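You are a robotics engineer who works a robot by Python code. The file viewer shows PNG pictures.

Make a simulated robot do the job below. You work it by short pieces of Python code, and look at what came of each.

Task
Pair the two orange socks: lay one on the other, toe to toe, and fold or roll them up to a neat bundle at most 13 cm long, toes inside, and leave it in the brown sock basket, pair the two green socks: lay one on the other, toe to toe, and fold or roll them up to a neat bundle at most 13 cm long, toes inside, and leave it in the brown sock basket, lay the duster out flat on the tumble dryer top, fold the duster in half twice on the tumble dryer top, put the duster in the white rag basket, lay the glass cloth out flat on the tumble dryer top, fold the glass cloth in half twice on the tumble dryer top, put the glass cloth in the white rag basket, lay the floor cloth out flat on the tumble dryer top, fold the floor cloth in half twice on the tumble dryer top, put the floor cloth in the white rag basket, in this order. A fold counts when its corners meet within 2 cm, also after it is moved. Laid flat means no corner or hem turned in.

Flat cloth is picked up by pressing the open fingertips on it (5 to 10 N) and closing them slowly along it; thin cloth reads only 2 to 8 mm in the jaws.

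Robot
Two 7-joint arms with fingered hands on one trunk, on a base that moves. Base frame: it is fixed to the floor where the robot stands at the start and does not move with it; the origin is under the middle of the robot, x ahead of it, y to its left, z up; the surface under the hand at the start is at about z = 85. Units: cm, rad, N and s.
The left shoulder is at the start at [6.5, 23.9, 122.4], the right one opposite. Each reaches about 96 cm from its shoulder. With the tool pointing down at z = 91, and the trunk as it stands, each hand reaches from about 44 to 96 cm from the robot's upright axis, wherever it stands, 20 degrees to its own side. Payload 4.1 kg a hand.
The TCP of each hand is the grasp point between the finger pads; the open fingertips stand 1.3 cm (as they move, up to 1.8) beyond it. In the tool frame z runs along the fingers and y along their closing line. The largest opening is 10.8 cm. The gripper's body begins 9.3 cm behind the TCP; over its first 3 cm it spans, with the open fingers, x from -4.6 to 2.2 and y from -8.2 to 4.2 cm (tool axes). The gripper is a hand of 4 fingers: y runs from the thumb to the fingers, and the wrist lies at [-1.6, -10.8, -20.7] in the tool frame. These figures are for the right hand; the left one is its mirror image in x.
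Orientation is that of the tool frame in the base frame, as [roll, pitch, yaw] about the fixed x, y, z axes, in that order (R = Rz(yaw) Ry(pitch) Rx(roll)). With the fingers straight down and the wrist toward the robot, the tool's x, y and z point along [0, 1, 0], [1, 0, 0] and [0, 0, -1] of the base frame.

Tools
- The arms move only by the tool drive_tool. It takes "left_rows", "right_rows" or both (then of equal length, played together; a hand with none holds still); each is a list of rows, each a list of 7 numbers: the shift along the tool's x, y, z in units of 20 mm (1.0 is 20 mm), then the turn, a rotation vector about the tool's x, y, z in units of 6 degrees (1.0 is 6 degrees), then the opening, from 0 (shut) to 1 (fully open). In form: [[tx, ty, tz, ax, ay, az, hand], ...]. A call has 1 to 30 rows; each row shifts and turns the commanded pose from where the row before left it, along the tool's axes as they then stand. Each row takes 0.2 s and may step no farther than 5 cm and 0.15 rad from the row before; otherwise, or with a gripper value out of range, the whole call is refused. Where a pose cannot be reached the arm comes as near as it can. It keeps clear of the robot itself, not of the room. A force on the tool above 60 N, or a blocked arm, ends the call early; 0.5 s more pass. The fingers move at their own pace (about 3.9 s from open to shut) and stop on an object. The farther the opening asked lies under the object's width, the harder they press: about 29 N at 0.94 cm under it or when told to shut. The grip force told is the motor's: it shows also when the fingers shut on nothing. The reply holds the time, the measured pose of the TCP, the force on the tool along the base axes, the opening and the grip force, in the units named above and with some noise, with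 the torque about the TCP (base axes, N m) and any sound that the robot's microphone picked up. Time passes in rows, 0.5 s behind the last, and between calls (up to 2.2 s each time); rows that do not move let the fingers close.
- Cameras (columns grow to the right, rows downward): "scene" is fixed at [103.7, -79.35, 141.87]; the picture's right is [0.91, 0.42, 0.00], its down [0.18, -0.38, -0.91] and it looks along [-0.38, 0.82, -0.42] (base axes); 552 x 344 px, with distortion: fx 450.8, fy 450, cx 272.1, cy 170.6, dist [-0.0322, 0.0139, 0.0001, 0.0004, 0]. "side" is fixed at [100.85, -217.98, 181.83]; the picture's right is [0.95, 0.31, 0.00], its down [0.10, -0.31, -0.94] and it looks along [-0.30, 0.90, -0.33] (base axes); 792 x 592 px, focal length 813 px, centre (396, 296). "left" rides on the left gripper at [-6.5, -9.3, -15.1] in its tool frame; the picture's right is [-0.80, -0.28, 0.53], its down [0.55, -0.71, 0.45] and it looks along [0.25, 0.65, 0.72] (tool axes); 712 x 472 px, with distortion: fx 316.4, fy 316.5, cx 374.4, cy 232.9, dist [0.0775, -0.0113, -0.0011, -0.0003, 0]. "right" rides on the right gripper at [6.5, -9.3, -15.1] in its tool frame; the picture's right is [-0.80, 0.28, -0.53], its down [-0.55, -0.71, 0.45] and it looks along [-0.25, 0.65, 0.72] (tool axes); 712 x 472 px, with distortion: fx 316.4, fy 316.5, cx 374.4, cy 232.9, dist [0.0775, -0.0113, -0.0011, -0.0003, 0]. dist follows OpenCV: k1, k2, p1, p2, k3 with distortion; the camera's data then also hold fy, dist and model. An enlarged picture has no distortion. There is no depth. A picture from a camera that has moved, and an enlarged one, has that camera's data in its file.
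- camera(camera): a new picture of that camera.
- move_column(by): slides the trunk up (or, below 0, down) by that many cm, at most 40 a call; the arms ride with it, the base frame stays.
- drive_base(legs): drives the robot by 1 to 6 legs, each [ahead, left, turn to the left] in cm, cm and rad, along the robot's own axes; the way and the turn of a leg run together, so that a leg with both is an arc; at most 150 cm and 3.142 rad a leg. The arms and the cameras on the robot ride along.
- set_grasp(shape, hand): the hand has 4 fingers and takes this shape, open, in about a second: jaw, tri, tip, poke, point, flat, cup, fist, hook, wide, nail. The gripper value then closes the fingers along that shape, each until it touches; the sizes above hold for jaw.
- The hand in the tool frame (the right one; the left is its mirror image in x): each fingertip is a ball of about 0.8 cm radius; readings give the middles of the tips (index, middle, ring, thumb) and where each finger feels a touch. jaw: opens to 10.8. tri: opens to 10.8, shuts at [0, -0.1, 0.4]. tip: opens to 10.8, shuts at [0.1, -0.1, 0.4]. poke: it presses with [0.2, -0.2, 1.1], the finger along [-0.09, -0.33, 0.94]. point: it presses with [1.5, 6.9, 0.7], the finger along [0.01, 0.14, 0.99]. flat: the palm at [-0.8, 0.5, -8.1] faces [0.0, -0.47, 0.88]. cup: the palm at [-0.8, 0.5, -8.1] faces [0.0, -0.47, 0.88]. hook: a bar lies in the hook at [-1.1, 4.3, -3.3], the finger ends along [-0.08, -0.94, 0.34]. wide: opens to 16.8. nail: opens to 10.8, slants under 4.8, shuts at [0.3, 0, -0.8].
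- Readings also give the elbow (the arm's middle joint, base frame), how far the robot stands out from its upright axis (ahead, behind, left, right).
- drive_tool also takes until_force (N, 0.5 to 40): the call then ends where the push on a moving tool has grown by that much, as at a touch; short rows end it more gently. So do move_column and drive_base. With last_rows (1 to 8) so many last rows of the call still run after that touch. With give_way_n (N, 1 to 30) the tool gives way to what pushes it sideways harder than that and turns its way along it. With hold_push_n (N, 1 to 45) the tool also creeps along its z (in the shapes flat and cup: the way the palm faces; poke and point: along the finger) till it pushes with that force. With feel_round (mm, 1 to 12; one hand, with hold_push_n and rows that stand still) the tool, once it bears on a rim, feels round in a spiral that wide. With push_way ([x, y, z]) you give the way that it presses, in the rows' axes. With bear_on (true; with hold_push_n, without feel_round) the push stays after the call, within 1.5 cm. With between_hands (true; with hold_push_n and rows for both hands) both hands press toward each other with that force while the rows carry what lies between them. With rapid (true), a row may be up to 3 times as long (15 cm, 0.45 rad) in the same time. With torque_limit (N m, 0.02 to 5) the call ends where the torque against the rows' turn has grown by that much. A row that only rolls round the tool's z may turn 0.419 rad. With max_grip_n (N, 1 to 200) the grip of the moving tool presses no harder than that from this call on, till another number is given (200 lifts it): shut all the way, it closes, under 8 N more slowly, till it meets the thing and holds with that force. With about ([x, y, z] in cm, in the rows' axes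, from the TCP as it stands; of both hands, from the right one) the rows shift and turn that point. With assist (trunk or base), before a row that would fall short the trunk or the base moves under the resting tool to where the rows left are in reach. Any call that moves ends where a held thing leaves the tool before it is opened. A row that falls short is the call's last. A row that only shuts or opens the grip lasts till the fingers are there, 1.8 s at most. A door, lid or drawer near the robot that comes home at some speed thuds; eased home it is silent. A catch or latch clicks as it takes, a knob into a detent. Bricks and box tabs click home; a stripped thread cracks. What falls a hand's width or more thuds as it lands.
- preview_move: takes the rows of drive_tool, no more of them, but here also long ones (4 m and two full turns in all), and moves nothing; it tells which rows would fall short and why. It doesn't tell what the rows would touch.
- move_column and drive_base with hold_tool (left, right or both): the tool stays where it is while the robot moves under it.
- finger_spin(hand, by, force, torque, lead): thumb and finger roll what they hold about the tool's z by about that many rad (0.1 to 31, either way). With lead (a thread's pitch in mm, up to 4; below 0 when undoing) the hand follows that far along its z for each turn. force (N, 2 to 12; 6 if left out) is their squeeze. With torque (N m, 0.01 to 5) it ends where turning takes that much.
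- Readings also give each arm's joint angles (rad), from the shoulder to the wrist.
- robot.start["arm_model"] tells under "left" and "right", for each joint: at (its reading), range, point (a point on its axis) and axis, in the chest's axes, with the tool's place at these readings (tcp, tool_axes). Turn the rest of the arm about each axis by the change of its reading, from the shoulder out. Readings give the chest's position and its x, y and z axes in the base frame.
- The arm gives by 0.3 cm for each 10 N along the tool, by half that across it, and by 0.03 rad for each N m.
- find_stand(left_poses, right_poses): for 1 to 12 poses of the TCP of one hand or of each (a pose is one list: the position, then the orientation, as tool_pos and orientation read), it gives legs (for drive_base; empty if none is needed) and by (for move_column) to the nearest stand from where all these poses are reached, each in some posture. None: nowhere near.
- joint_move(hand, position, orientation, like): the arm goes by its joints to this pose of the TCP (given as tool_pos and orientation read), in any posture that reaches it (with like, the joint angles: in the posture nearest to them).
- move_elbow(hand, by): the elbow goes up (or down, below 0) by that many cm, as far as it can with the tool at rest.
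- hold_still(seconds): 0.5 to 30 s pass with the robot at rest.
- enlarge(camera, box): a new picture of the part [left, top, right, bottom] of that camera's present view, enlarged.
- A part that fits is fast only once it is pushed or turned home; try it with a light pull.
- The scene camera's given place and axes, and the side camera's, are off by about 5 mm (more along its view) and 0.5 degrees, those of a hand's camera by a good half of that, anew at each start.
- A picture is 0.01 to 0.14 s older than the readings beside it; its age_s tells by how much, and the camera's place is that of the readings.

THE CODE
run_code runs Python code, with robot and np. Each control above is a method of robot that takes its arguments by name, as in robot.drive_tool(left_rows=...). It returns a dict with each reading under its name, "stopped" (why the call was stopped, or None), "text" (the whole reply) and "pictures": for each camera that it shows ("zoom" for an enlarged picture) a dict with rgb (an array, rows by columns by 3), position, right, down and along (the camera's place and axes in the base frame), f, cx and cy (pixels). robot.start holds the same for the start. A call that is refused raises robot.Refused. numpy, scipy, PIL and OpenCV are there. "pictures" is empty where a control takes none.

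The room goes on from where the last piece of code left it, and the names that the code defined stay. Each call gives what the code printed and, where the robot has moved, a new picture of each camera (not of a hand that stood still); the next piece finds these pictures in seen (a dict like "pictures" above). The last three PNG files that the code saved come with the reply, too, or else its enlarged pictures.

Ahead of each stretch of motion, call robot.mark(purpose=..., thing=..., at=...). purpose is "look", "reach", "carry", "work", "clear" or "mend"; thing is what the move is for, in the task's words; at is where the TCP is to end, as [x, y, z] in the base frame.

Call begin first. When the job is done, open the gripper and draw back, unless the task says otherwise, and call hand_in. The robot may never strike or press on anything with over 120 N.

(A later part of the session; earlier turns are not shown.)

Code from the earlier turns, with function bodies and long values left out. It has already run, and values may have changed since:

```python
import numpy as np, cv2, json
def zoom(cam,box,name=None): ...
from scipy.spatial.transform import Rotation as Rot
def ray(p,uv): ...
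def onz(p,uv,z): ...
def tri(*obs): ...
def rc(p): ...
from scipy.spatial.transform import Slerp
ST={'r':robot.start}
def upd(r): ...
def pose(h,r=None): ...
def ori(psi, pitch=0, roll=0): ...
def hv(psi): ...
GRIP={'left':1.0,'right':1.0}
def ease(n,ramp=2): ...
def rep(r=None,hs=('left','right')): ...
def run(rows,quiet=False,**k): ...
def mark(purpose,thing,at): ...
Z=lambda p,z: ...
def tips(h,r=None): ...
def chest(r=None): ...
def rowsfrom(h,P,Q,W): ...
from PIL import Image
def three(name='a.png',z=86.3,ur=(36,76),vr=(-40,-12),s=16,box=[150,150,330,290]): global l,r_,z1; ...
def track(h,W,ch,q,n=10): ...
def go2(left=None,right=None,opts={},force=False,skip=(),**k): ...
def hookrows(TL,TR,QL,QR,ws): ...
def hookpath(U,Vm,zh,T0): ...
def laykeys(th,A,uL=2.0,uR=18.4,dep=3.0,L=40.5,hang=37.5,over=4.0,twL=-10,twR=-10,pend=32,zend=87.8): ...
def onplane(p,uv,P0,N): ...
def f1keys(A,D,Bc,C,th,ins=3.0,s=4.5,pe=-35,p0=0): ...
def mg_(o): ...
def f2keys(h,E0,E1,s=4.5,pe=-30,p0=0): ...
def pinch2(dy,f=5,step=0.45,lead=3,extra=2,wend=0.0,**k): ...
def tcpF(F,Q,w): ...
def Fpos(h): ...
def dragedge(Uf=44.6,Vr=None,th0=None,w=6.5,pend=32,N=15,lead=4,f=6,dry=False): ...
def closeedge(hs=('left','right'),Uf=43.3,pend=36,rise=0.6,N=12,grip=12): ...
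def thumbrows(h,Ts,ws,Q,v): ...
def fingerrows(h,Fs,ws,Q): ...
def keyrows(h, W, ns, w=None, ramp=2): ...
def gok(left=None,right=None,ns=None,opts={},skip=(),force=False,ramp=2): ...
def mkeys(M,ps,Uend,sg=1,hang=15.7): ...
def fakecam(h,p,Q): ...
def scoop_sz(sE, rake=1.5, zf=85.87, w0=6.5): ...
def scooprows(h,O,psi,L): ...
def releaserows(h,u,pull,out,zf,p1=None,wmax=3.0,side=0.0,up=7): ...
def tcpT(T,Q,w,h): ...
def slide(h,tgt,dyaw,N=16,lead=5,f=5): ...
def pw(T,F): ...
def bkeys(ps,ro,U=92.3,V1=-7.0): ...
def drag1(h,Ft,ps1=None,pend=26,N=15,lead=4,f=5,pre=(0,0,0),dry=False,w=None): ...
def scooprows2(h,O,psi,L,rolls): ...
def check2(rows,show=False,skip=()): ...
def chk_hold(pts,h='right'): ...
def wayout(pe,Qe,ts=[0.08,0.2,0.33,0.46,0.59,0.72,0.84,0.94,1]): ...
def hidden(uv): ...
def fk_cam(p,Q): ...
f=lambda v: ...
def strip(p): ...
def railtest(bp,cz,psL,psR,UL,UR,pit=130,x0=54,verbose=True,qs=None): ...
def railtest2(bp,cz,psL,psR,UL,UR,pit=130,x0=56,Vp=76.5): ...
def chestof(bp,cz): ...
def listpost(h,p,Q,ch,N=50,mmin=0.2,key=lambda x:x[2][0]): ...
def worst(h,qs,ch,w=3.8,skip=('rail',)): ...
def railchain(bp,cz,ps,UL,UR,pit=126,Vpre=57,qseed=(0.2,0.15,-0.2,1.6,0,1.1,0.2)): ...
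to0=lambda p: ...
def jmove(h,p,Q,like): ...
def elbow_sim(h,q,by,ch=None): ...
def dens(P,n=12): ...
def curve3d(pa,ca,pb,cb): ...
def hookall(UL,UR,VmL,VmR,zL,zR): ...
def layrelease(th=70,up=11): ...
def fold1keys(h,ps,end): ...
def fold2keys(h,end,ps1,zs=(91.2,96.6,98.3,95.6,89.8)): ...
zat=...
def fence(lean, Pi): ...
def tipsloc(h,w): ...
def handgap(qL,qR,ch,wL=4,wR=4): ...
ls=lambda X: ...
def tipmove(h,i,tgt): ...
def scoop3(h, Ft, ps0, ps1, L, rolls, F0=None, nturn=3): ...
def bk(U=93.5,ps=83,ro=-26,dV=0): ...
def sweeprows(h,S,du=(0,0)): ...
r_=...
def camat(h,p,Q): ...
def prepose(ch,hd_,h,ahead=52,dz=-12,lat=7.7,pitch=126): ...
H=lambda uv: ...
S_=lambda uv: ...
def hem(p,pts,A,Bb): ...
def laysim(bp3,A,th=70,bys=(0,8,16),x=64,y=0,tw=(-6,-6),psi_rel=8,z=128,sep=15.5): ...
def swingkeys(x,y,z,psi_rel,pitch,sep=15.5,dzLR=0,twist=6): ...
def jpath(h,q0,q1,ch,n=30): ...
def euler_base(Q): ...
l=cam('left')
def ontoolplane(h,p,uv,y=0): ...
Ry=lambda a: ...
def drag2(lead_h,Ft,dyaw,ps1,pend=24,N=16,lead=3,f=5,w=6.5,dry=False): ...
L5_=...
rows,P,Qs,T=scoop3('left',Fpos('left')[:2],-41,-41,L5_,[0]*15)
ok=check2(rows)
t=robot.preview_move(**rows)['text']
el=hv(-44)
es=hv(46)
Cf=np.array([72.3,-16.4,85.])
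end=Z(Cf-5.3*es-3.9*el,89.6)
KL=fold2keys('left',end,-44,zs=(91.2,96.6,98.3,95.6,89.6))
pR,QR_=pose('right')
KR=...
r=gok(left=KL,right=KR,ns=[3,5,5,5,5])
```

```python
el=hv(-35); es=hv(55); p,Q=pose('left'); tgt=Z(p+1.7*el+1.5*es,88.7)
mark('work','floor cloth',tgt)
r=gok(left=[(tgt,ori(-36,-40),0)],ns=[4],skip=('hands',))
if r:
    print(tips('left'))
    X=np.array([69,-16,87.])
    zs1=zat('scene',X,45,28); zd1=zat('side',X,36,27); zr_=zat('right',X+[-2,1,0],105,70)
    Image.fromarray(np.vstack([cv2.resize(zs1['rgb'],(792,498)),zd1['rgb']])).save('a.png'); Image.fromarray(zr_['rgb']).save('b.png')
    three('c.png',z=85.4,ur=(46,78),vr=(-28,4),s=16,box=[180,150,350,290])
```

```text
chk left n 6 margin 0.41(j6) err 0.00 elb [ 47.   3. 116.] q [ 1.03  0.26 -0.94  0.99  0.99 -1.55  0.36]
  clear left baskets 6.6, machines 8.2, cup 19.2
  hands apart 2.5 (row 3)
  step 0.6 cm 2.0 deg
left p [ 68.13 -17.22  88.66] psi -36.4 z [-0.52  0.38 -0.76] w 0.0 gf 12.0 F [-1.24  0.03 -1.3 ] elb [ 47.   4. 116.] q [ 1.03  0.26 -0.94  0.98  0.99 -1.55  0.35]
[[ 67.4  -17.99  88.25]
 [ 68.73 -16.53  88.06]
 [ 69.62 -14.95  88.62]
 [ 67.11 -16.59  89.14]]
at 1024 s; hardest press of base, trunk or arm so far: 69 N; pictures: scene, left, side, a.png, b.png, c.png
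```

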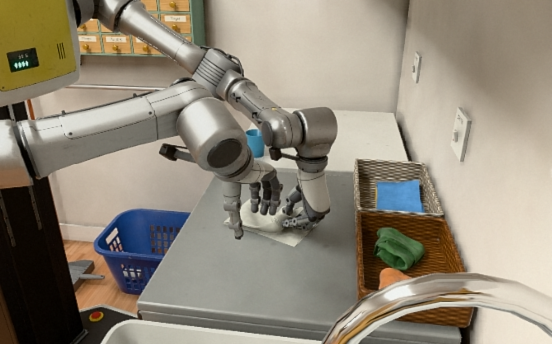

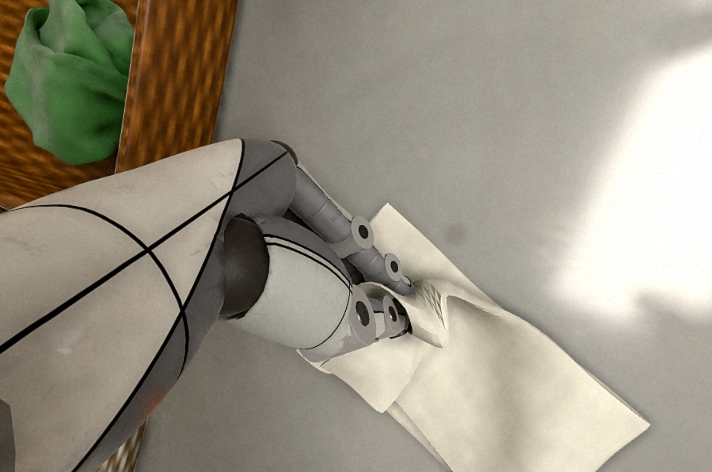

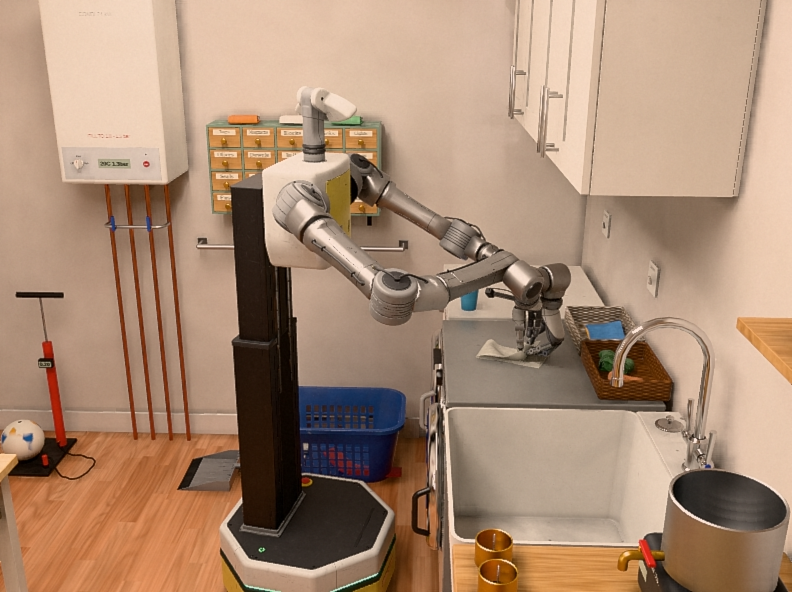

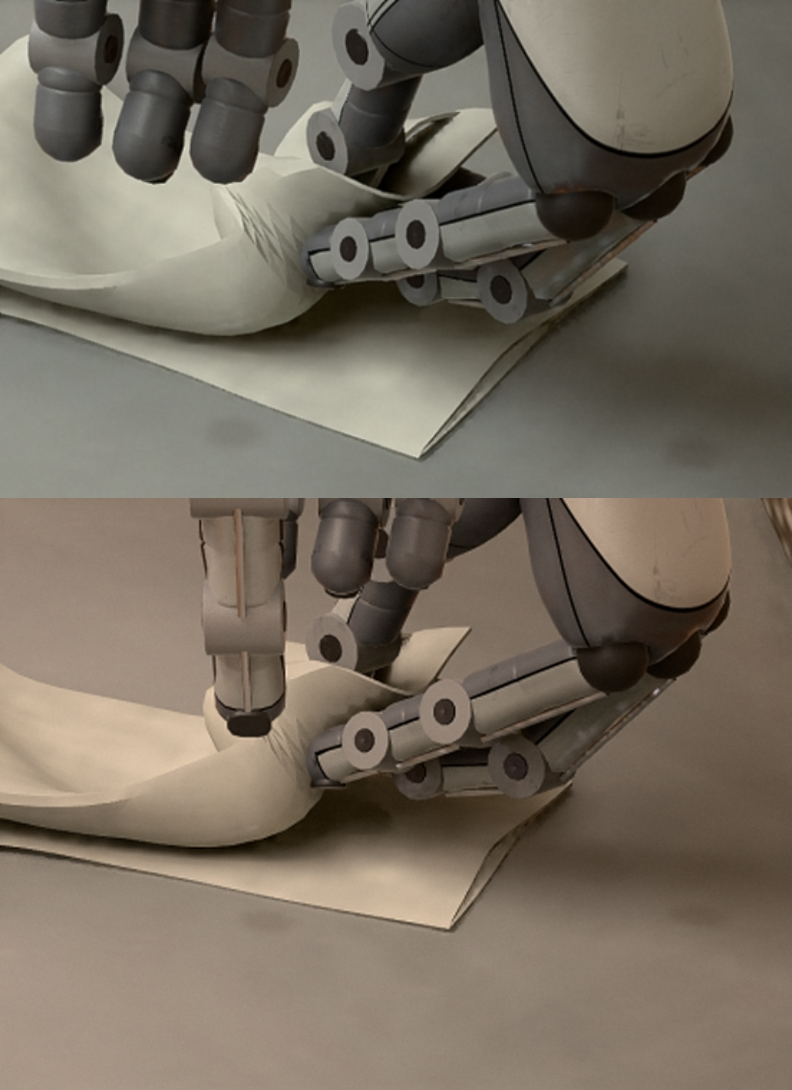

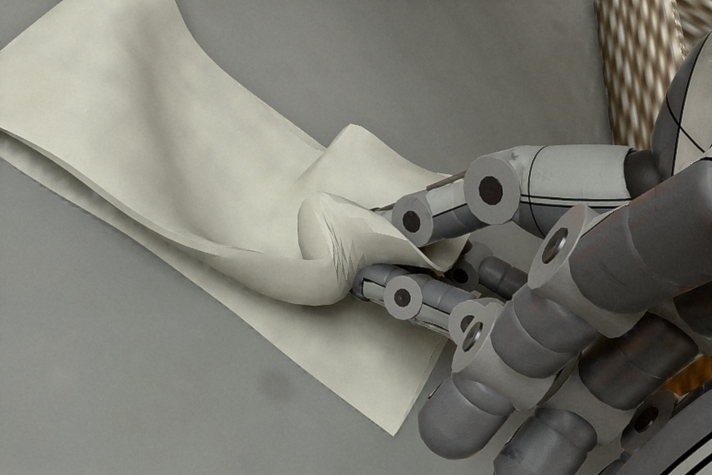

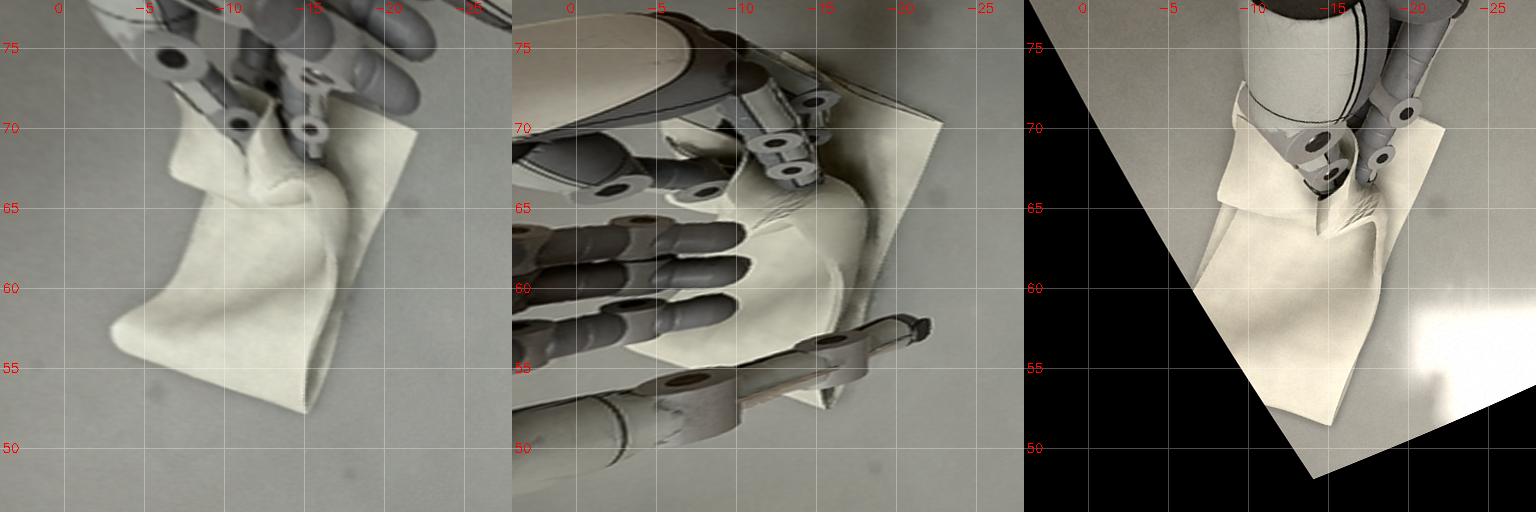

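```python
zl_=rc(zoom('left',[270,300,420,420])); Image.fromarray(zl_['rgb']).save('a.png')
zr2=zat('right',[56,-9,86.5],75,50); zs2=zat('scene',[56,-9,86.5],36,23); zd2=zat('side',[56,-9,86.5],28,21)
Image.fromarray(zr2['rgb']).save('b.png'); Image.fromarray(np.vstack([cv2.resize(zs2['rgb'],(792,498)),zd2['rgb']])).save('c.png')
k=552/792
print('top free corner',tri((l,(298,350)),(zs1,(498*k,131*k))),tri((l,(298,350)),(zd1,(471,129))),tri((zs1,(498*k,131*k)),(zd1,(471,129))))
print('hem kink',tri((l,(383,412)),(zr_,(352,125))))
print('low crease corner',onz(l,(388,204),85.2),onz(zr_,(394,435),85.2),onz(zs1,(419*k,458*k),85.2),'low free',onz(zs1,(627*k,264*k),85.2))
print('closed crease',tri((l,(650,425)),(r_,(228,152))) if False else onz(l,(650,425),86))
```

```text
top free corner (array([ 71.44, -12.33,  88.91]), [0.28, 0.28]) (array([ 70.98, -13.67,  91.15]), [0.03, 0.03]) (array([ 71.1 , -15.64,  91.31]), [0.71, 0.71])
hem kink (array([ 65.66, -10.7 ,  88.55]), [0.14, 0.14])
low crease corner [ 69.87 -22.24  85.2 ] [ 69.91 -21.95  85.2 ] [ 70.35 -22.65  85.2 ] low free [ 74.83 -12.78  85.2 ]
closed crease [ 51.8 -15.4  86. ]
at 1024 s; hardest press of base, trunk or arm so far: 69 N; pictures: a.png, b.png, c.png
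```

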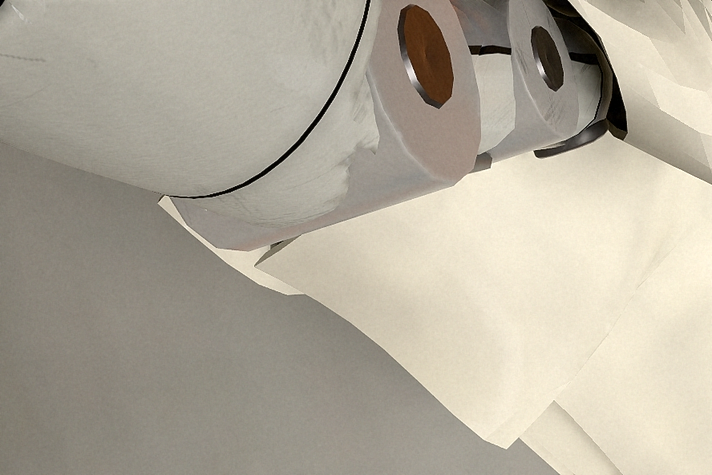

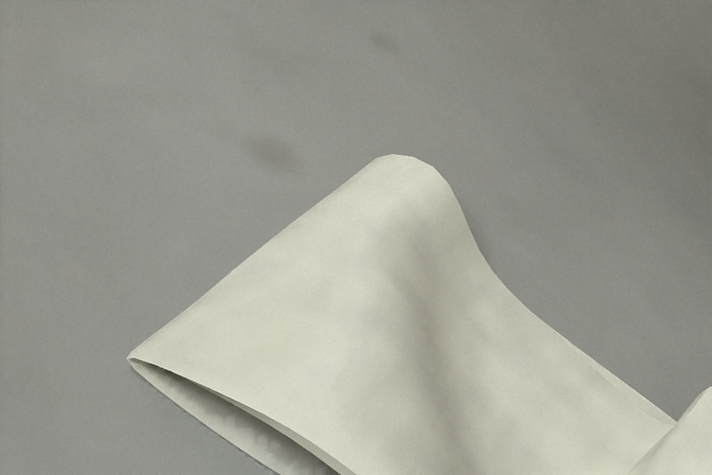

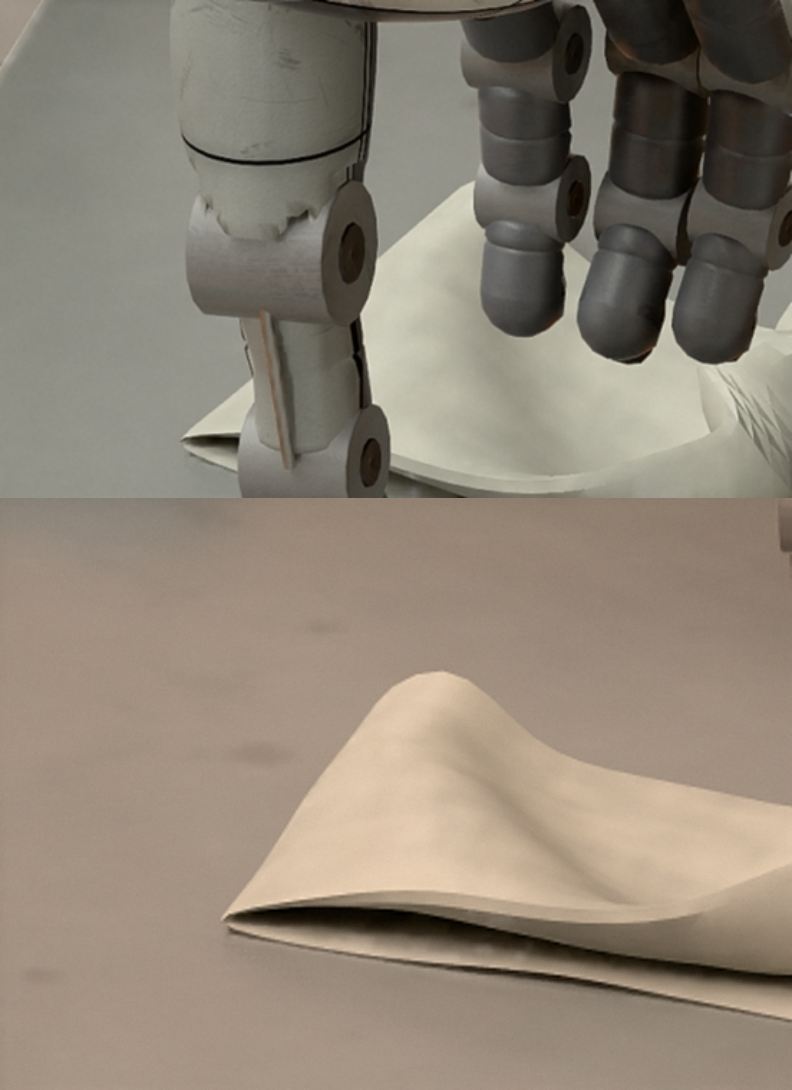

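```python
Cc=np.array([69.9,-22.1,85.]); el=hv(-21.4); es=hv(68.6); ls=lambda X: np.round([(X-Cc)@el,(X-Cc)@es,X[2]],2)
def curve_tri(pa,A_,pb,B_):
    # for each point of curve A find the nearest ray among the densified curve B
    B_=np.array(B_,float); t=np.linspace(0,len(B_)-1,200); D=np.c_[np.interp(t,np.arange(len(B_)),B_[:,0]),np.interp(t,np.arange(len(B_)),B_[:,1])]
    out=[]
    for a in A_:
        c=[(np.linalg.norm(np.cross(*(lambda r1,r2:(np.cross(r1[1],r2[1])/np.linalg.norm(np.cross(r1[1],r2[1])),np.zeros(3)))(ray(pa,a),ray(pb,b)))) ,) for b in D[:1]]
        ds=[]
        for b in D:
            o1,v1=ray(pa,a);o2,v2=ray(pb,b);n=np.cross(v1,v2);ds.append(abs((o1-o2)@n)/np.linalg.norm(n))
        i=int(np.argmin(ds)); out.append((tri((pa,a),(pb,D[i]))[0],ds[i]))
    return out
print('kink',tri((zr2,(128,358)),(zd2,(223,420))),tri((zr2,(128,358)),(l,(650,425))),tri((zr2,(128,358)),(zs2,(181*k,439*k))))
for a,b in (((395,154),(437,173)),((378,160),(405,183)),((440,175),(470,186)),((490,265),(570,258))):
    X,e=tri((zr2,a),(zd2,b)); print(ls(X),e)
print(zr2['position'],zd2['position'])
for uv in ((378,160),(395,154),(420,160),(445,182),(465,220),(490,265),(530,305),(600,362),(675,420)):
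    print(uv,[ls(onz(zr2,uv,z)).tolist() for z in (85.8,87,88,89)])
```

```text
kink (array([ 52.08, -16.51,  86.8 ]), [0.22, 0.22]) (array([ 52.13, -15.66,  86.15]), [0.23, 0.23]) (array([ 52.13, -14.46,  84.61]), [0.04, 0.04])
[-17.28   7.09  89.56] [0.27, 0.27]
[-17.64   6.6   89.42] [0.09, 0.09]
[-16.78   8.67  88.72] [0.05, 0.05]
[-14.57   8.71  87.39] [0.11, 0.11]
[ 54.09 -43.97 114.41] [  38.52 -237.07  181.83]
(378, 160) [[-19.32, 11.34, 85.8], [-18.79, 9.77, 87.0], [-18.35, 8.46, 88.0], [-17.91, 7.15, 89.0]]
(395, 154) [[-19.19, 12.06, 85.8], [-18.66, 10.45, 87.0], [-18.23, 9.12, 88.0], [-17.79, 7.78, 89.0]]
(420, 160) [[-18.64, 12.57, 85.8], [-18.15, 10.95, 87.0], [-17.73, 9.6, 88.0], [-17.31, 8.24, 89.0]]
(445, 182) [[-17.73, 12.48, 85.8], [-17.27, 10.86, 87.0], [-16.88, 9.51, 88.0], [-16.5, 8.16, 89.0]]
(465, 220) [[-16.54, 11.64, 85.8], [-16.13, 10.06, 87.0], [-15.78, 8.74, 88.0], [-15.44, 7.42, 89.0]]
(490, 265) [[-15.13, 10.7, 85.8], [-14.78, 9.15, 87.0], [-14.49, 7.86, 88.0], [-14.19, 6.58, 89.0]]
(530, 305) [[-13.57, 10.37, 85.8], [-13.28, 8.84, 87.0], [-13.04, 7.57, 88.0], [-12.8, 6.29, 89.0]]
(600, 362) [[-11.07, 10.28, 85.8], [-10.89, 8.75, 87.0], [-10.74, 7.48, 88.0], [-10.58, 6.21, 89.0]]
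(675, 420) [[-8.39, 10.3, 85.8], [-8.32, 8.77, 87.0], [-8.26, 7.49, 88.0], [-8.21, 6.22, 89.0]]
at 1024 s; hardest press of base, trunk or arm so far: 69 N; pictures: none, as the robot has not moved
```

```python
mark('reach','floor cloth',(61,-37,93.5))
r=go2(right=[((61,-37.5,93.5),ori(68.6,-8),6.5)])
if r and not r['stopped']:
    r=upd(robot.set_grasp(shape='flat',hand='right')); rep(r,['right']); print(r['right_fingertips'],r['right_shape'],r['right_width']); print(tips('right'))
    zd1=zat('side',[62,-32,97],48,36); Image.fromarray(zd1['rgb']).save('a.png')
```

```text
chk right n 4 margin 0.87(j4) err 0.00 elb [ 30. -62. 119.] q [ 0.93  0.75 -1.03  1.65  1.38 -1.08 -0.46]
  clear right sink 7.4, machines 14.8, tap 17.7
  hands apart 3.0 (row 0)
right p [ 60.98 -37.49  93.44] psi 68.7 z [-0.05 -0.13 -0.99] w 6.5 gf 0.0 F [ 1.7  -3.59 -1.4 ] elb [ 29. -62. 119.] q [ 0.93  0.75 -1.04  1.65  1.39 -1.08 -0.46]
right p [ 60.99 -37.46  93.48] psi 68.7 z [-0.05 -0.13 -0.99] w 10.37 gf 0.0 F [ 1.67 -3.68 -1.4 ] elb [ 29. -62. 119.] q [ 0.93  0.75 -1.04  1.65  1.39 -1.07 -0.46]
[[1.12, 9.89, -2.04], [-1.14, 10.82, -1.38], [-3.37, 9.64, -1.76], [1.41, 5.09, -2.65]] flat 10.37
[[ 63.61 -27.67  94.15]
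 [ 66.02 -27.71  93.37]
 [ 67.69 -29.57  93.91]
 [ 61.64 -31.92  95.41]]
at 1026 s; hardest press of base, trunk or arm so far: 69 N; pictures: scene, right, side, a.png
```

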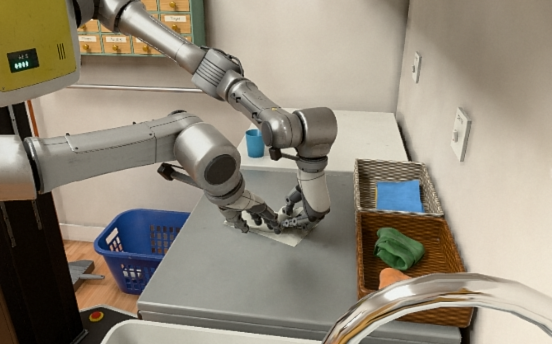

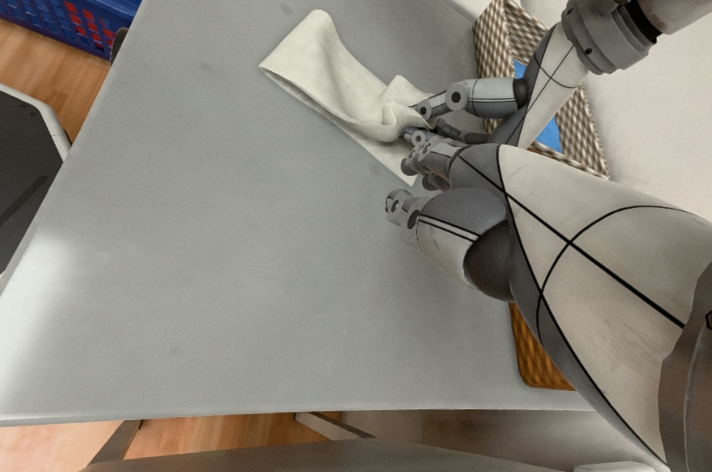

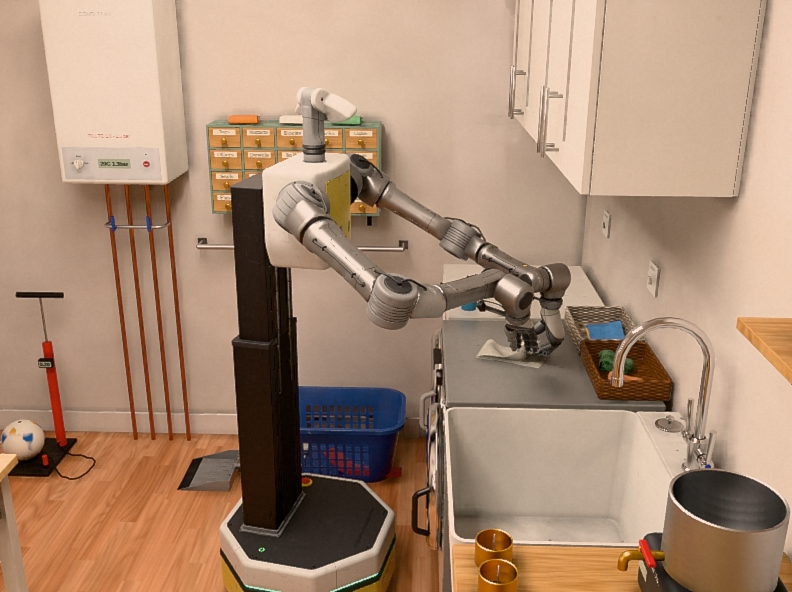

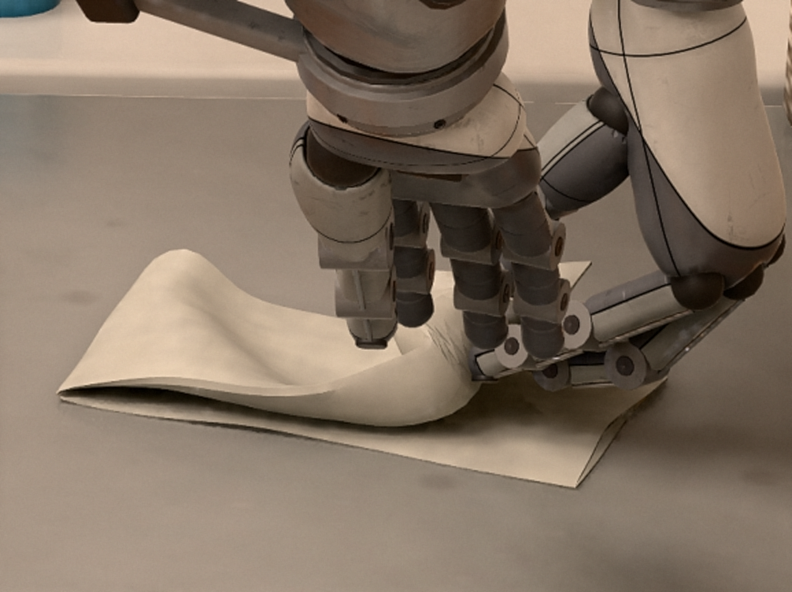

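```python
tf=np.array(ST['r']['right_fingertips'])
def flatori(dirn,incl):
    a=tf[1]-tf[0]; a/=np.linalg.norm(a); f=np.array([0,0.88,0.47]); f-=a*(a@f); f/=np.linalg.norm(f)
    e_s=np.cross([0,0,1.],dirn); fw=np.cos(np.radians(incl))*e_s-np.sin(np.radians(incl))*np.array([0,0,1.])
    return np.array([dirn,fw,np.cross(dirn,fw)]).T@np.array([a,f,np.cross(a,f)])
for inc in (35,42,50):
    Qp=flatori(el,inc); Pm=Z(Cc-0.85*el+0.6*es,85.95); pp=Pm-Qp@tf[1]; tw=tf@Qp.T+pp
    o=track('right',[(pp,Qp)],chest(),np.array(ST['r']['right_joint angles']),n=8)
    print(inc,[ls(x).tolist() for x in tw],'tcp',pp.round(1),'psi %.0f'%np.degrees(np.arctan2(Qp[1,1],Qp[0,1])),Qp[:,2].round(2),np.round(mg_(o),2),worst('right',[o[-1][0]],chest()),'cam',ls(pp+Qp@[6.5,-9.3,-15.1]))
pl,Ql=pose('left'); print('left cam',ls(pl+Ql@[-6.5,-9.3,-15.1]),'knuckle',ls(pl+Ql@[-1,3.5,-6]))
```

```text
35 [[-3.38, 0.6, 85.95], [-0.85, 0.6, 85.95], [0.61, -1.16, 87.09], [-5.56, -3.64, 86.8]] tcp [ 61.4 -28.8  85.1] psi 47 [ 0.18 -0.26 -0.95] [0.   0.79 4.  ] [('machines', 6.0), ('panel', 13.8)] cam [-18.64 -13.07  98.12]
42 [[-3.38, 0.6, 85.95], [-0.85, 0.6, 85.95], [0.61, -1.01, 87.29], [-5.56, -3.51, 87.31]] tcp [ 61.4 -28.8  86.3] psi 47 [ 0.14 -0.37 -0.92] [0.   0.79 4.  ] [('machines', 7.1), ('sink', 15.3)] cam [-18.64 -11.48  99.7 ]
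50 [[-3.38, 0.6, 85.95], [-0.85, 0.6, 85.95], [0.61, -0.8, 87.5], [-5.56, -3.28, 87.87]] tcp [ 61.4 -28.7  87.7] psi 46 [ 0.09 -0.49 -0.87] [0.   0.76 6.  ] [('machines', 8.1), ('sink', 15.6)] cam [-18.64  -9.45 101.24]
left cam [ -2.58  -3.02 106.21] knuckle [ 2.63  1.26 91.  ]
at 1026 s; hardest press of base, trunk or arm so far: 69 N; pictures: none, as the robot has not moved
```

```python
GRIP['right']=1.0
Qp=flatori(el,40); Pm=Z(Cc-0.9*el+0.65*es,85.92); pp=Pm-Qp@tf[1]
mark('reach','floor cloth',pp)
r=gok(right=[(pp-2.6*es+[0,0,3.0],Qp,10.8),(pp-0.5*es+[0,0,0.9],Qp,10.8),(pp,Qp,10.8)],ns=[5,2,2],skip=('hands',))
if r:
    print([ls(x).tolist() for x in tips('right')],r.get('right_touch'))
    X=np.array([68,-19,87.])
    zd1=zat('side',X,36,27); zl_=rc(zoom('left',[300,150,540,420])); zr_=zat('right',X,105,70)
    for n,p in (('a.png',zd1),('b.png',zl_),('c.png',zr_)): Image.fromarray(p['rgb']).save(n)
```

```text
chk right n 11 margin 0.70(j4) err 0.00 elb [ 28. -55. 110.] q [ 0.77  0.51 -1.21  1.69  0.44 -1.07  0.24]
  clear right sink 6.4, machines 6.9, panel 15.1
  hands apart 3.0 (row 10)
  step 1.6 cm 5.5 deg
right p [ 61.38 -28.71  85.95] psi 46.6 z [ 0.15 -0.34 -0.93] w 0.0 gf 0.0 F [ 0.25 -2.46 -3.1 ] elb [ 28. -55. 110.] q [ 0.76  0.5  -1.19  1.68  0.43 -1.08  0.22]
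[[-3.53, 1.41, 86.33], [-0.8, 1.33, 86.48], [0.86, 0.05, 87.91], [-5.58, -3.1, 87.47]] None
at 1029 s; hardest press of base, trunk or arm so far: 69 N; pictures: scene, right, side, a.png, b.png, c.png
```

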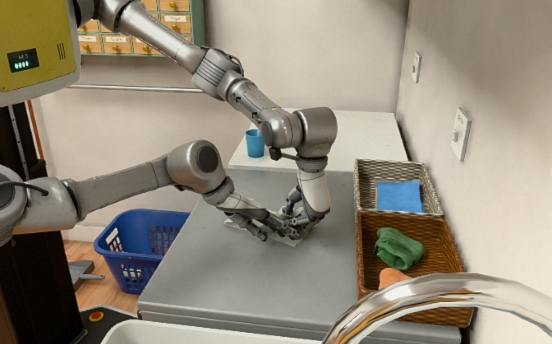

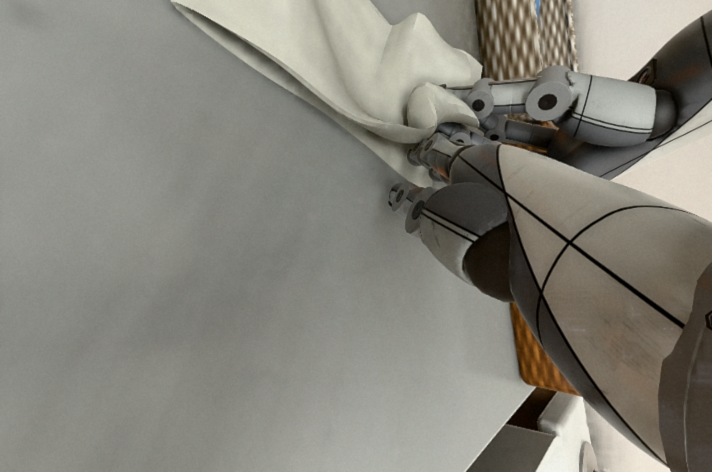

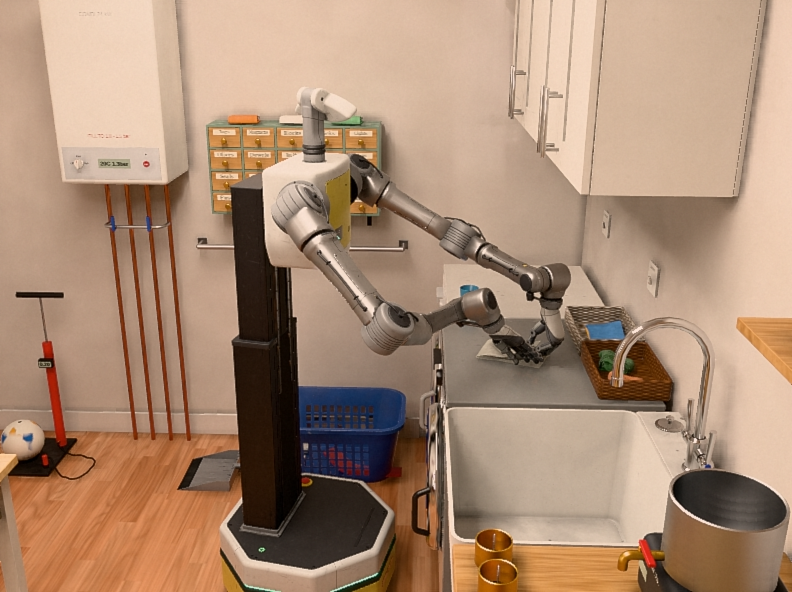

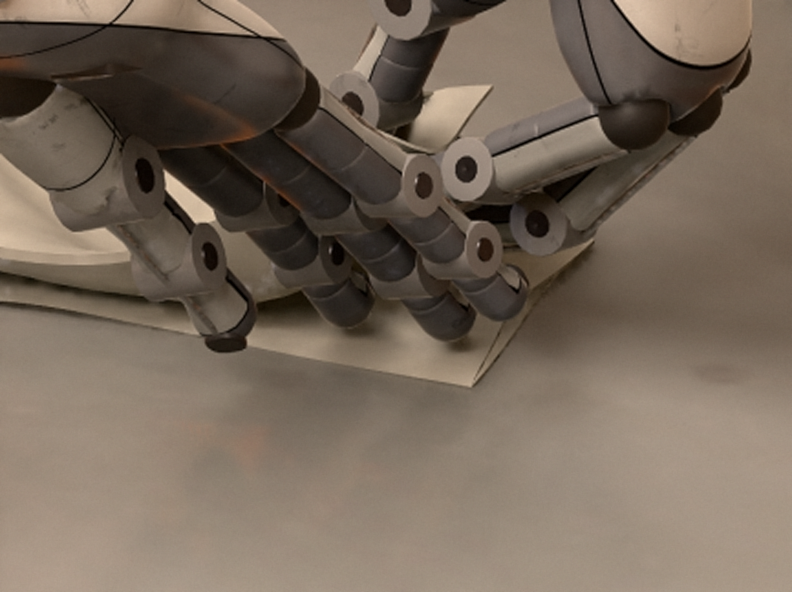

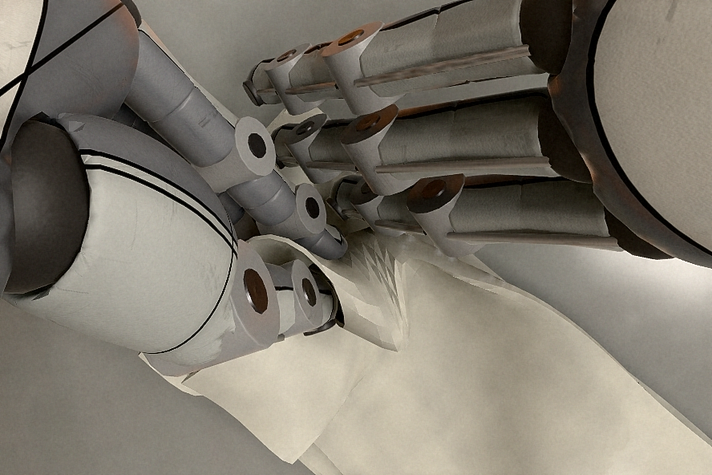

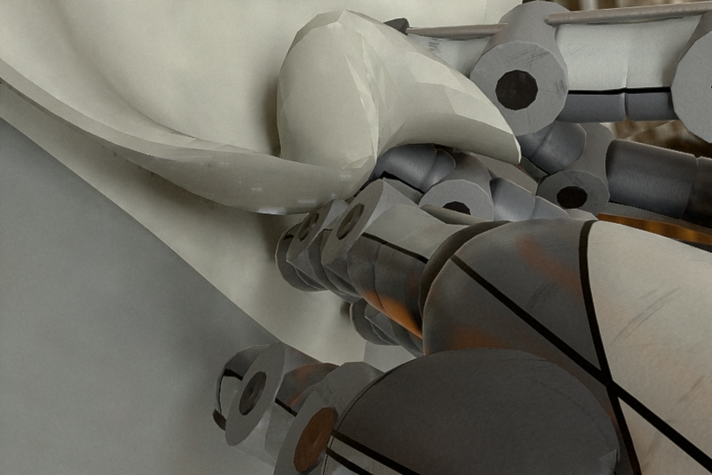

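```python
tf=np.array(ST['r']['right_fingertips']); print(tf)
Qp=flatori(el,40); Pm=Z(Cc-0.9*el+0.8*es,85.88); pp=Pm-Qp@tf[1]; p0,Q0=pose('right'); sl=Slerp([0,1],Rot.from_matrix([Q0,Qp])); print(np.degrees(Rot.from_matrix(Q0.T@Qp).magnitude()),[ls(x).tolist() for x in tf@Qp.T+pp])
ts=[0.4,0.8,1,1,1]
r=run(rowsfrom('right',[p0+(pp-p0)*t for t in ts],[sl(t).as_matrix() for t in ts],[10.8]*5))
print([ls(x).tolist() for x in tips('right')],r.get('right_touch'),r.get('right_mean force'))
```

```text
[[ 1.33 10.45 -2.65]
 [-1.18 11.37 -2.05]
 [-3.53 10.59 -2.61]
 [ 1.41  5.39 -3.05]]
3.4556074916822825 [[-3.64, 0.8, 85.88], [-0.9, 0.8, 85.88], [0.87, -0.45, 87.21], [-5.5, -3.77, 87.06]]
right p [ 61.28 -29.37  85.49] psi 48.5 z [ 0.11 -0.31 -0.95] w 0.0 gf 0.0 F [ 1.68 -0.68 -2.4 ] elb [ 28. -56. 110.] q [ 0.77  0.52 -1.18  1.67  0.53 -1.05  0.17]
[[-3.62, 0.8, 85.91], [-0.98, 0.96, 85.92], [0.88, -0.47, 87.22], [-5.5, -3.77, 87.09]] None [1.8, -0.12, -2.13]
at 1031 s; hardest press of base, trunk or arm so far: 69 N; pictures: scene, right, side
```

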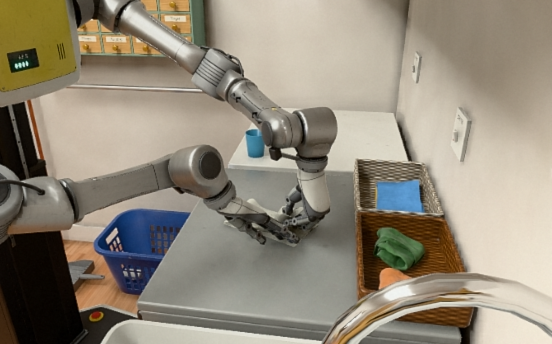

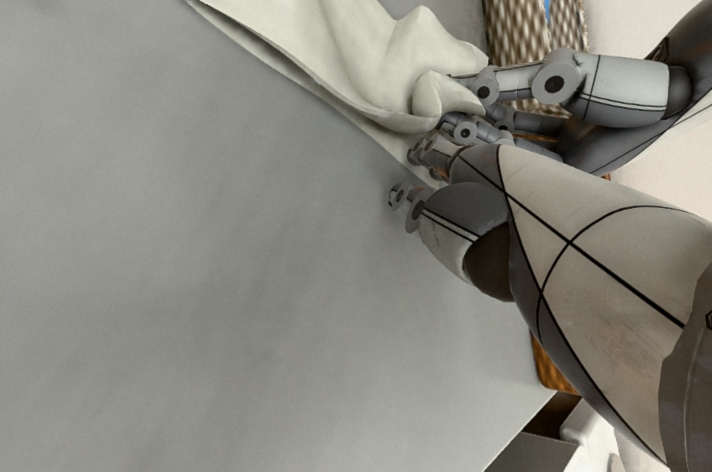

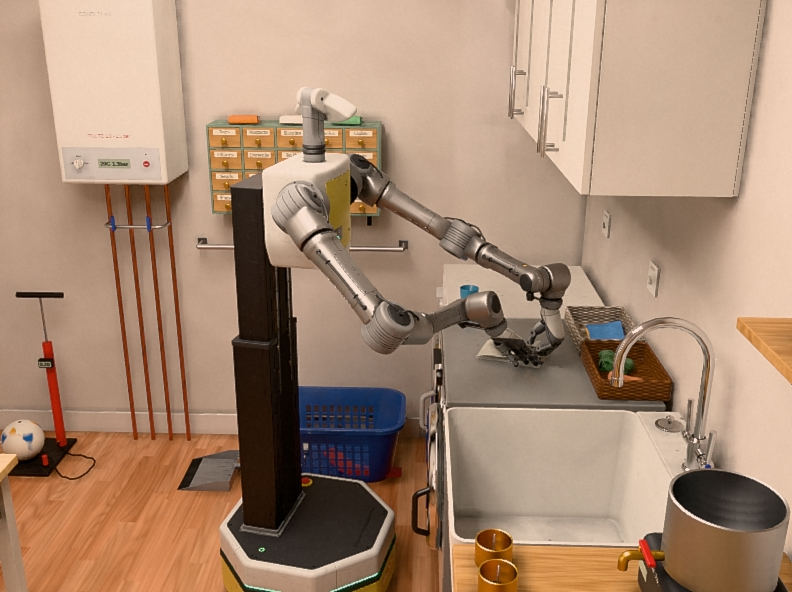

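```python
pR,QR_=pose('right'); pL,QL_=pose('left'); tgt=Z(Cc-2.0*el+4.7*es,87.75); Qt=ori(-24,-40); sl=Slerp([0,1],Rot.from_matrix([QL_,Qt]))
ts=[0,0,0.15,0.4,0.68,0.9,1,1]
rows={**rowsfrom('right',[pR+[0,0,-0.15]]+[pR+[0,0,-0.25]]*7,QR_,[10.8]*8),**rowsfrom('left',[pL+(tgt-pL)*t for t in ts],[sl(t).as_matrix() for t in ts],[0]*8)}
mark('work','floor cloth',tgt)
check2(rows,skip=('hands',)); t=robot.preview_move(**rows)['text']; print(t[:60])
if 'every row' in t:
    r=run(rows); print([ls(x).tolist() for x in tips('right')],[ls(x).tolist() for x in tips('left')])
    X=np.array([68,-17,87.])
    zd1=zat('side',X,40,30); zs1=zat('scene',X,50,31)
    Image.fromarray(np.vstack([cv2.resize(zs1['rgb'],(792,498)),zd1['rgb']])).save('a.png')
    three('c.png',z=85.4,ur=(46,78),vr=(-28,4),s=16,box=[180,150,350,290])
```

```text
chk right n 8 margin 0.84(j4) err 0.00 elb [ 28. -56. 110.] q [ 0.76  0.52 -1.18  1.67  0.53 -1.04  0.17]
  clear right machines 6.3, sink 11.7, panel 15.1
 chk left n 8 margin 0.46(j6) err 0.00 elb [ 47.   2. 116.] q [ 1.05  0.23 -0.91  0.85  0.98 -1.51  0.48]
  clear left baskets 4.3, machines 7.3, wallU 20.3
  hands apart 3.5 (row 0)
every row is in reach
left fingertips at the last pose, as n
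right p [ 61.28 -29.35  85.33] psi 48.4 z [ 0.12 -0.3  -0.95] w 10.37 gf 0.0 F [ 0.84 -2.21 -1.8 ] elb [ 28. -55. 110.] q [ 0.76  0.52 -1.18  1.67  0.52 -1.04  0.17]
left p [ 69.81 -17.03  87.72] psi -23.7 z [-0.59  0.26 -0.76] w 0.0 gf 12.1 F [-2.26  1.57 -0.4 ] elb [ 47.   2. 116.] q [ 1.05  0.22 -0.91  0.83  0.98 -1.51  0.47]
[[-3.55, 0.7, 85.97], [-0.86, 0.89, 85.86], [0.9, -0.48, 87.16], [-5.49, -3.76, 86.98]] [[-2.1, 3.64, 87.3], [-1.82, 5.59, 87.12], [-1.97, 7.4, 87.69], [-3.05, 4.64, 88.03]]
at 1033 s; hardest press of base, trunk or arm so far: 69 N; pictures: scene, right, left, side, a.png, c.png
```

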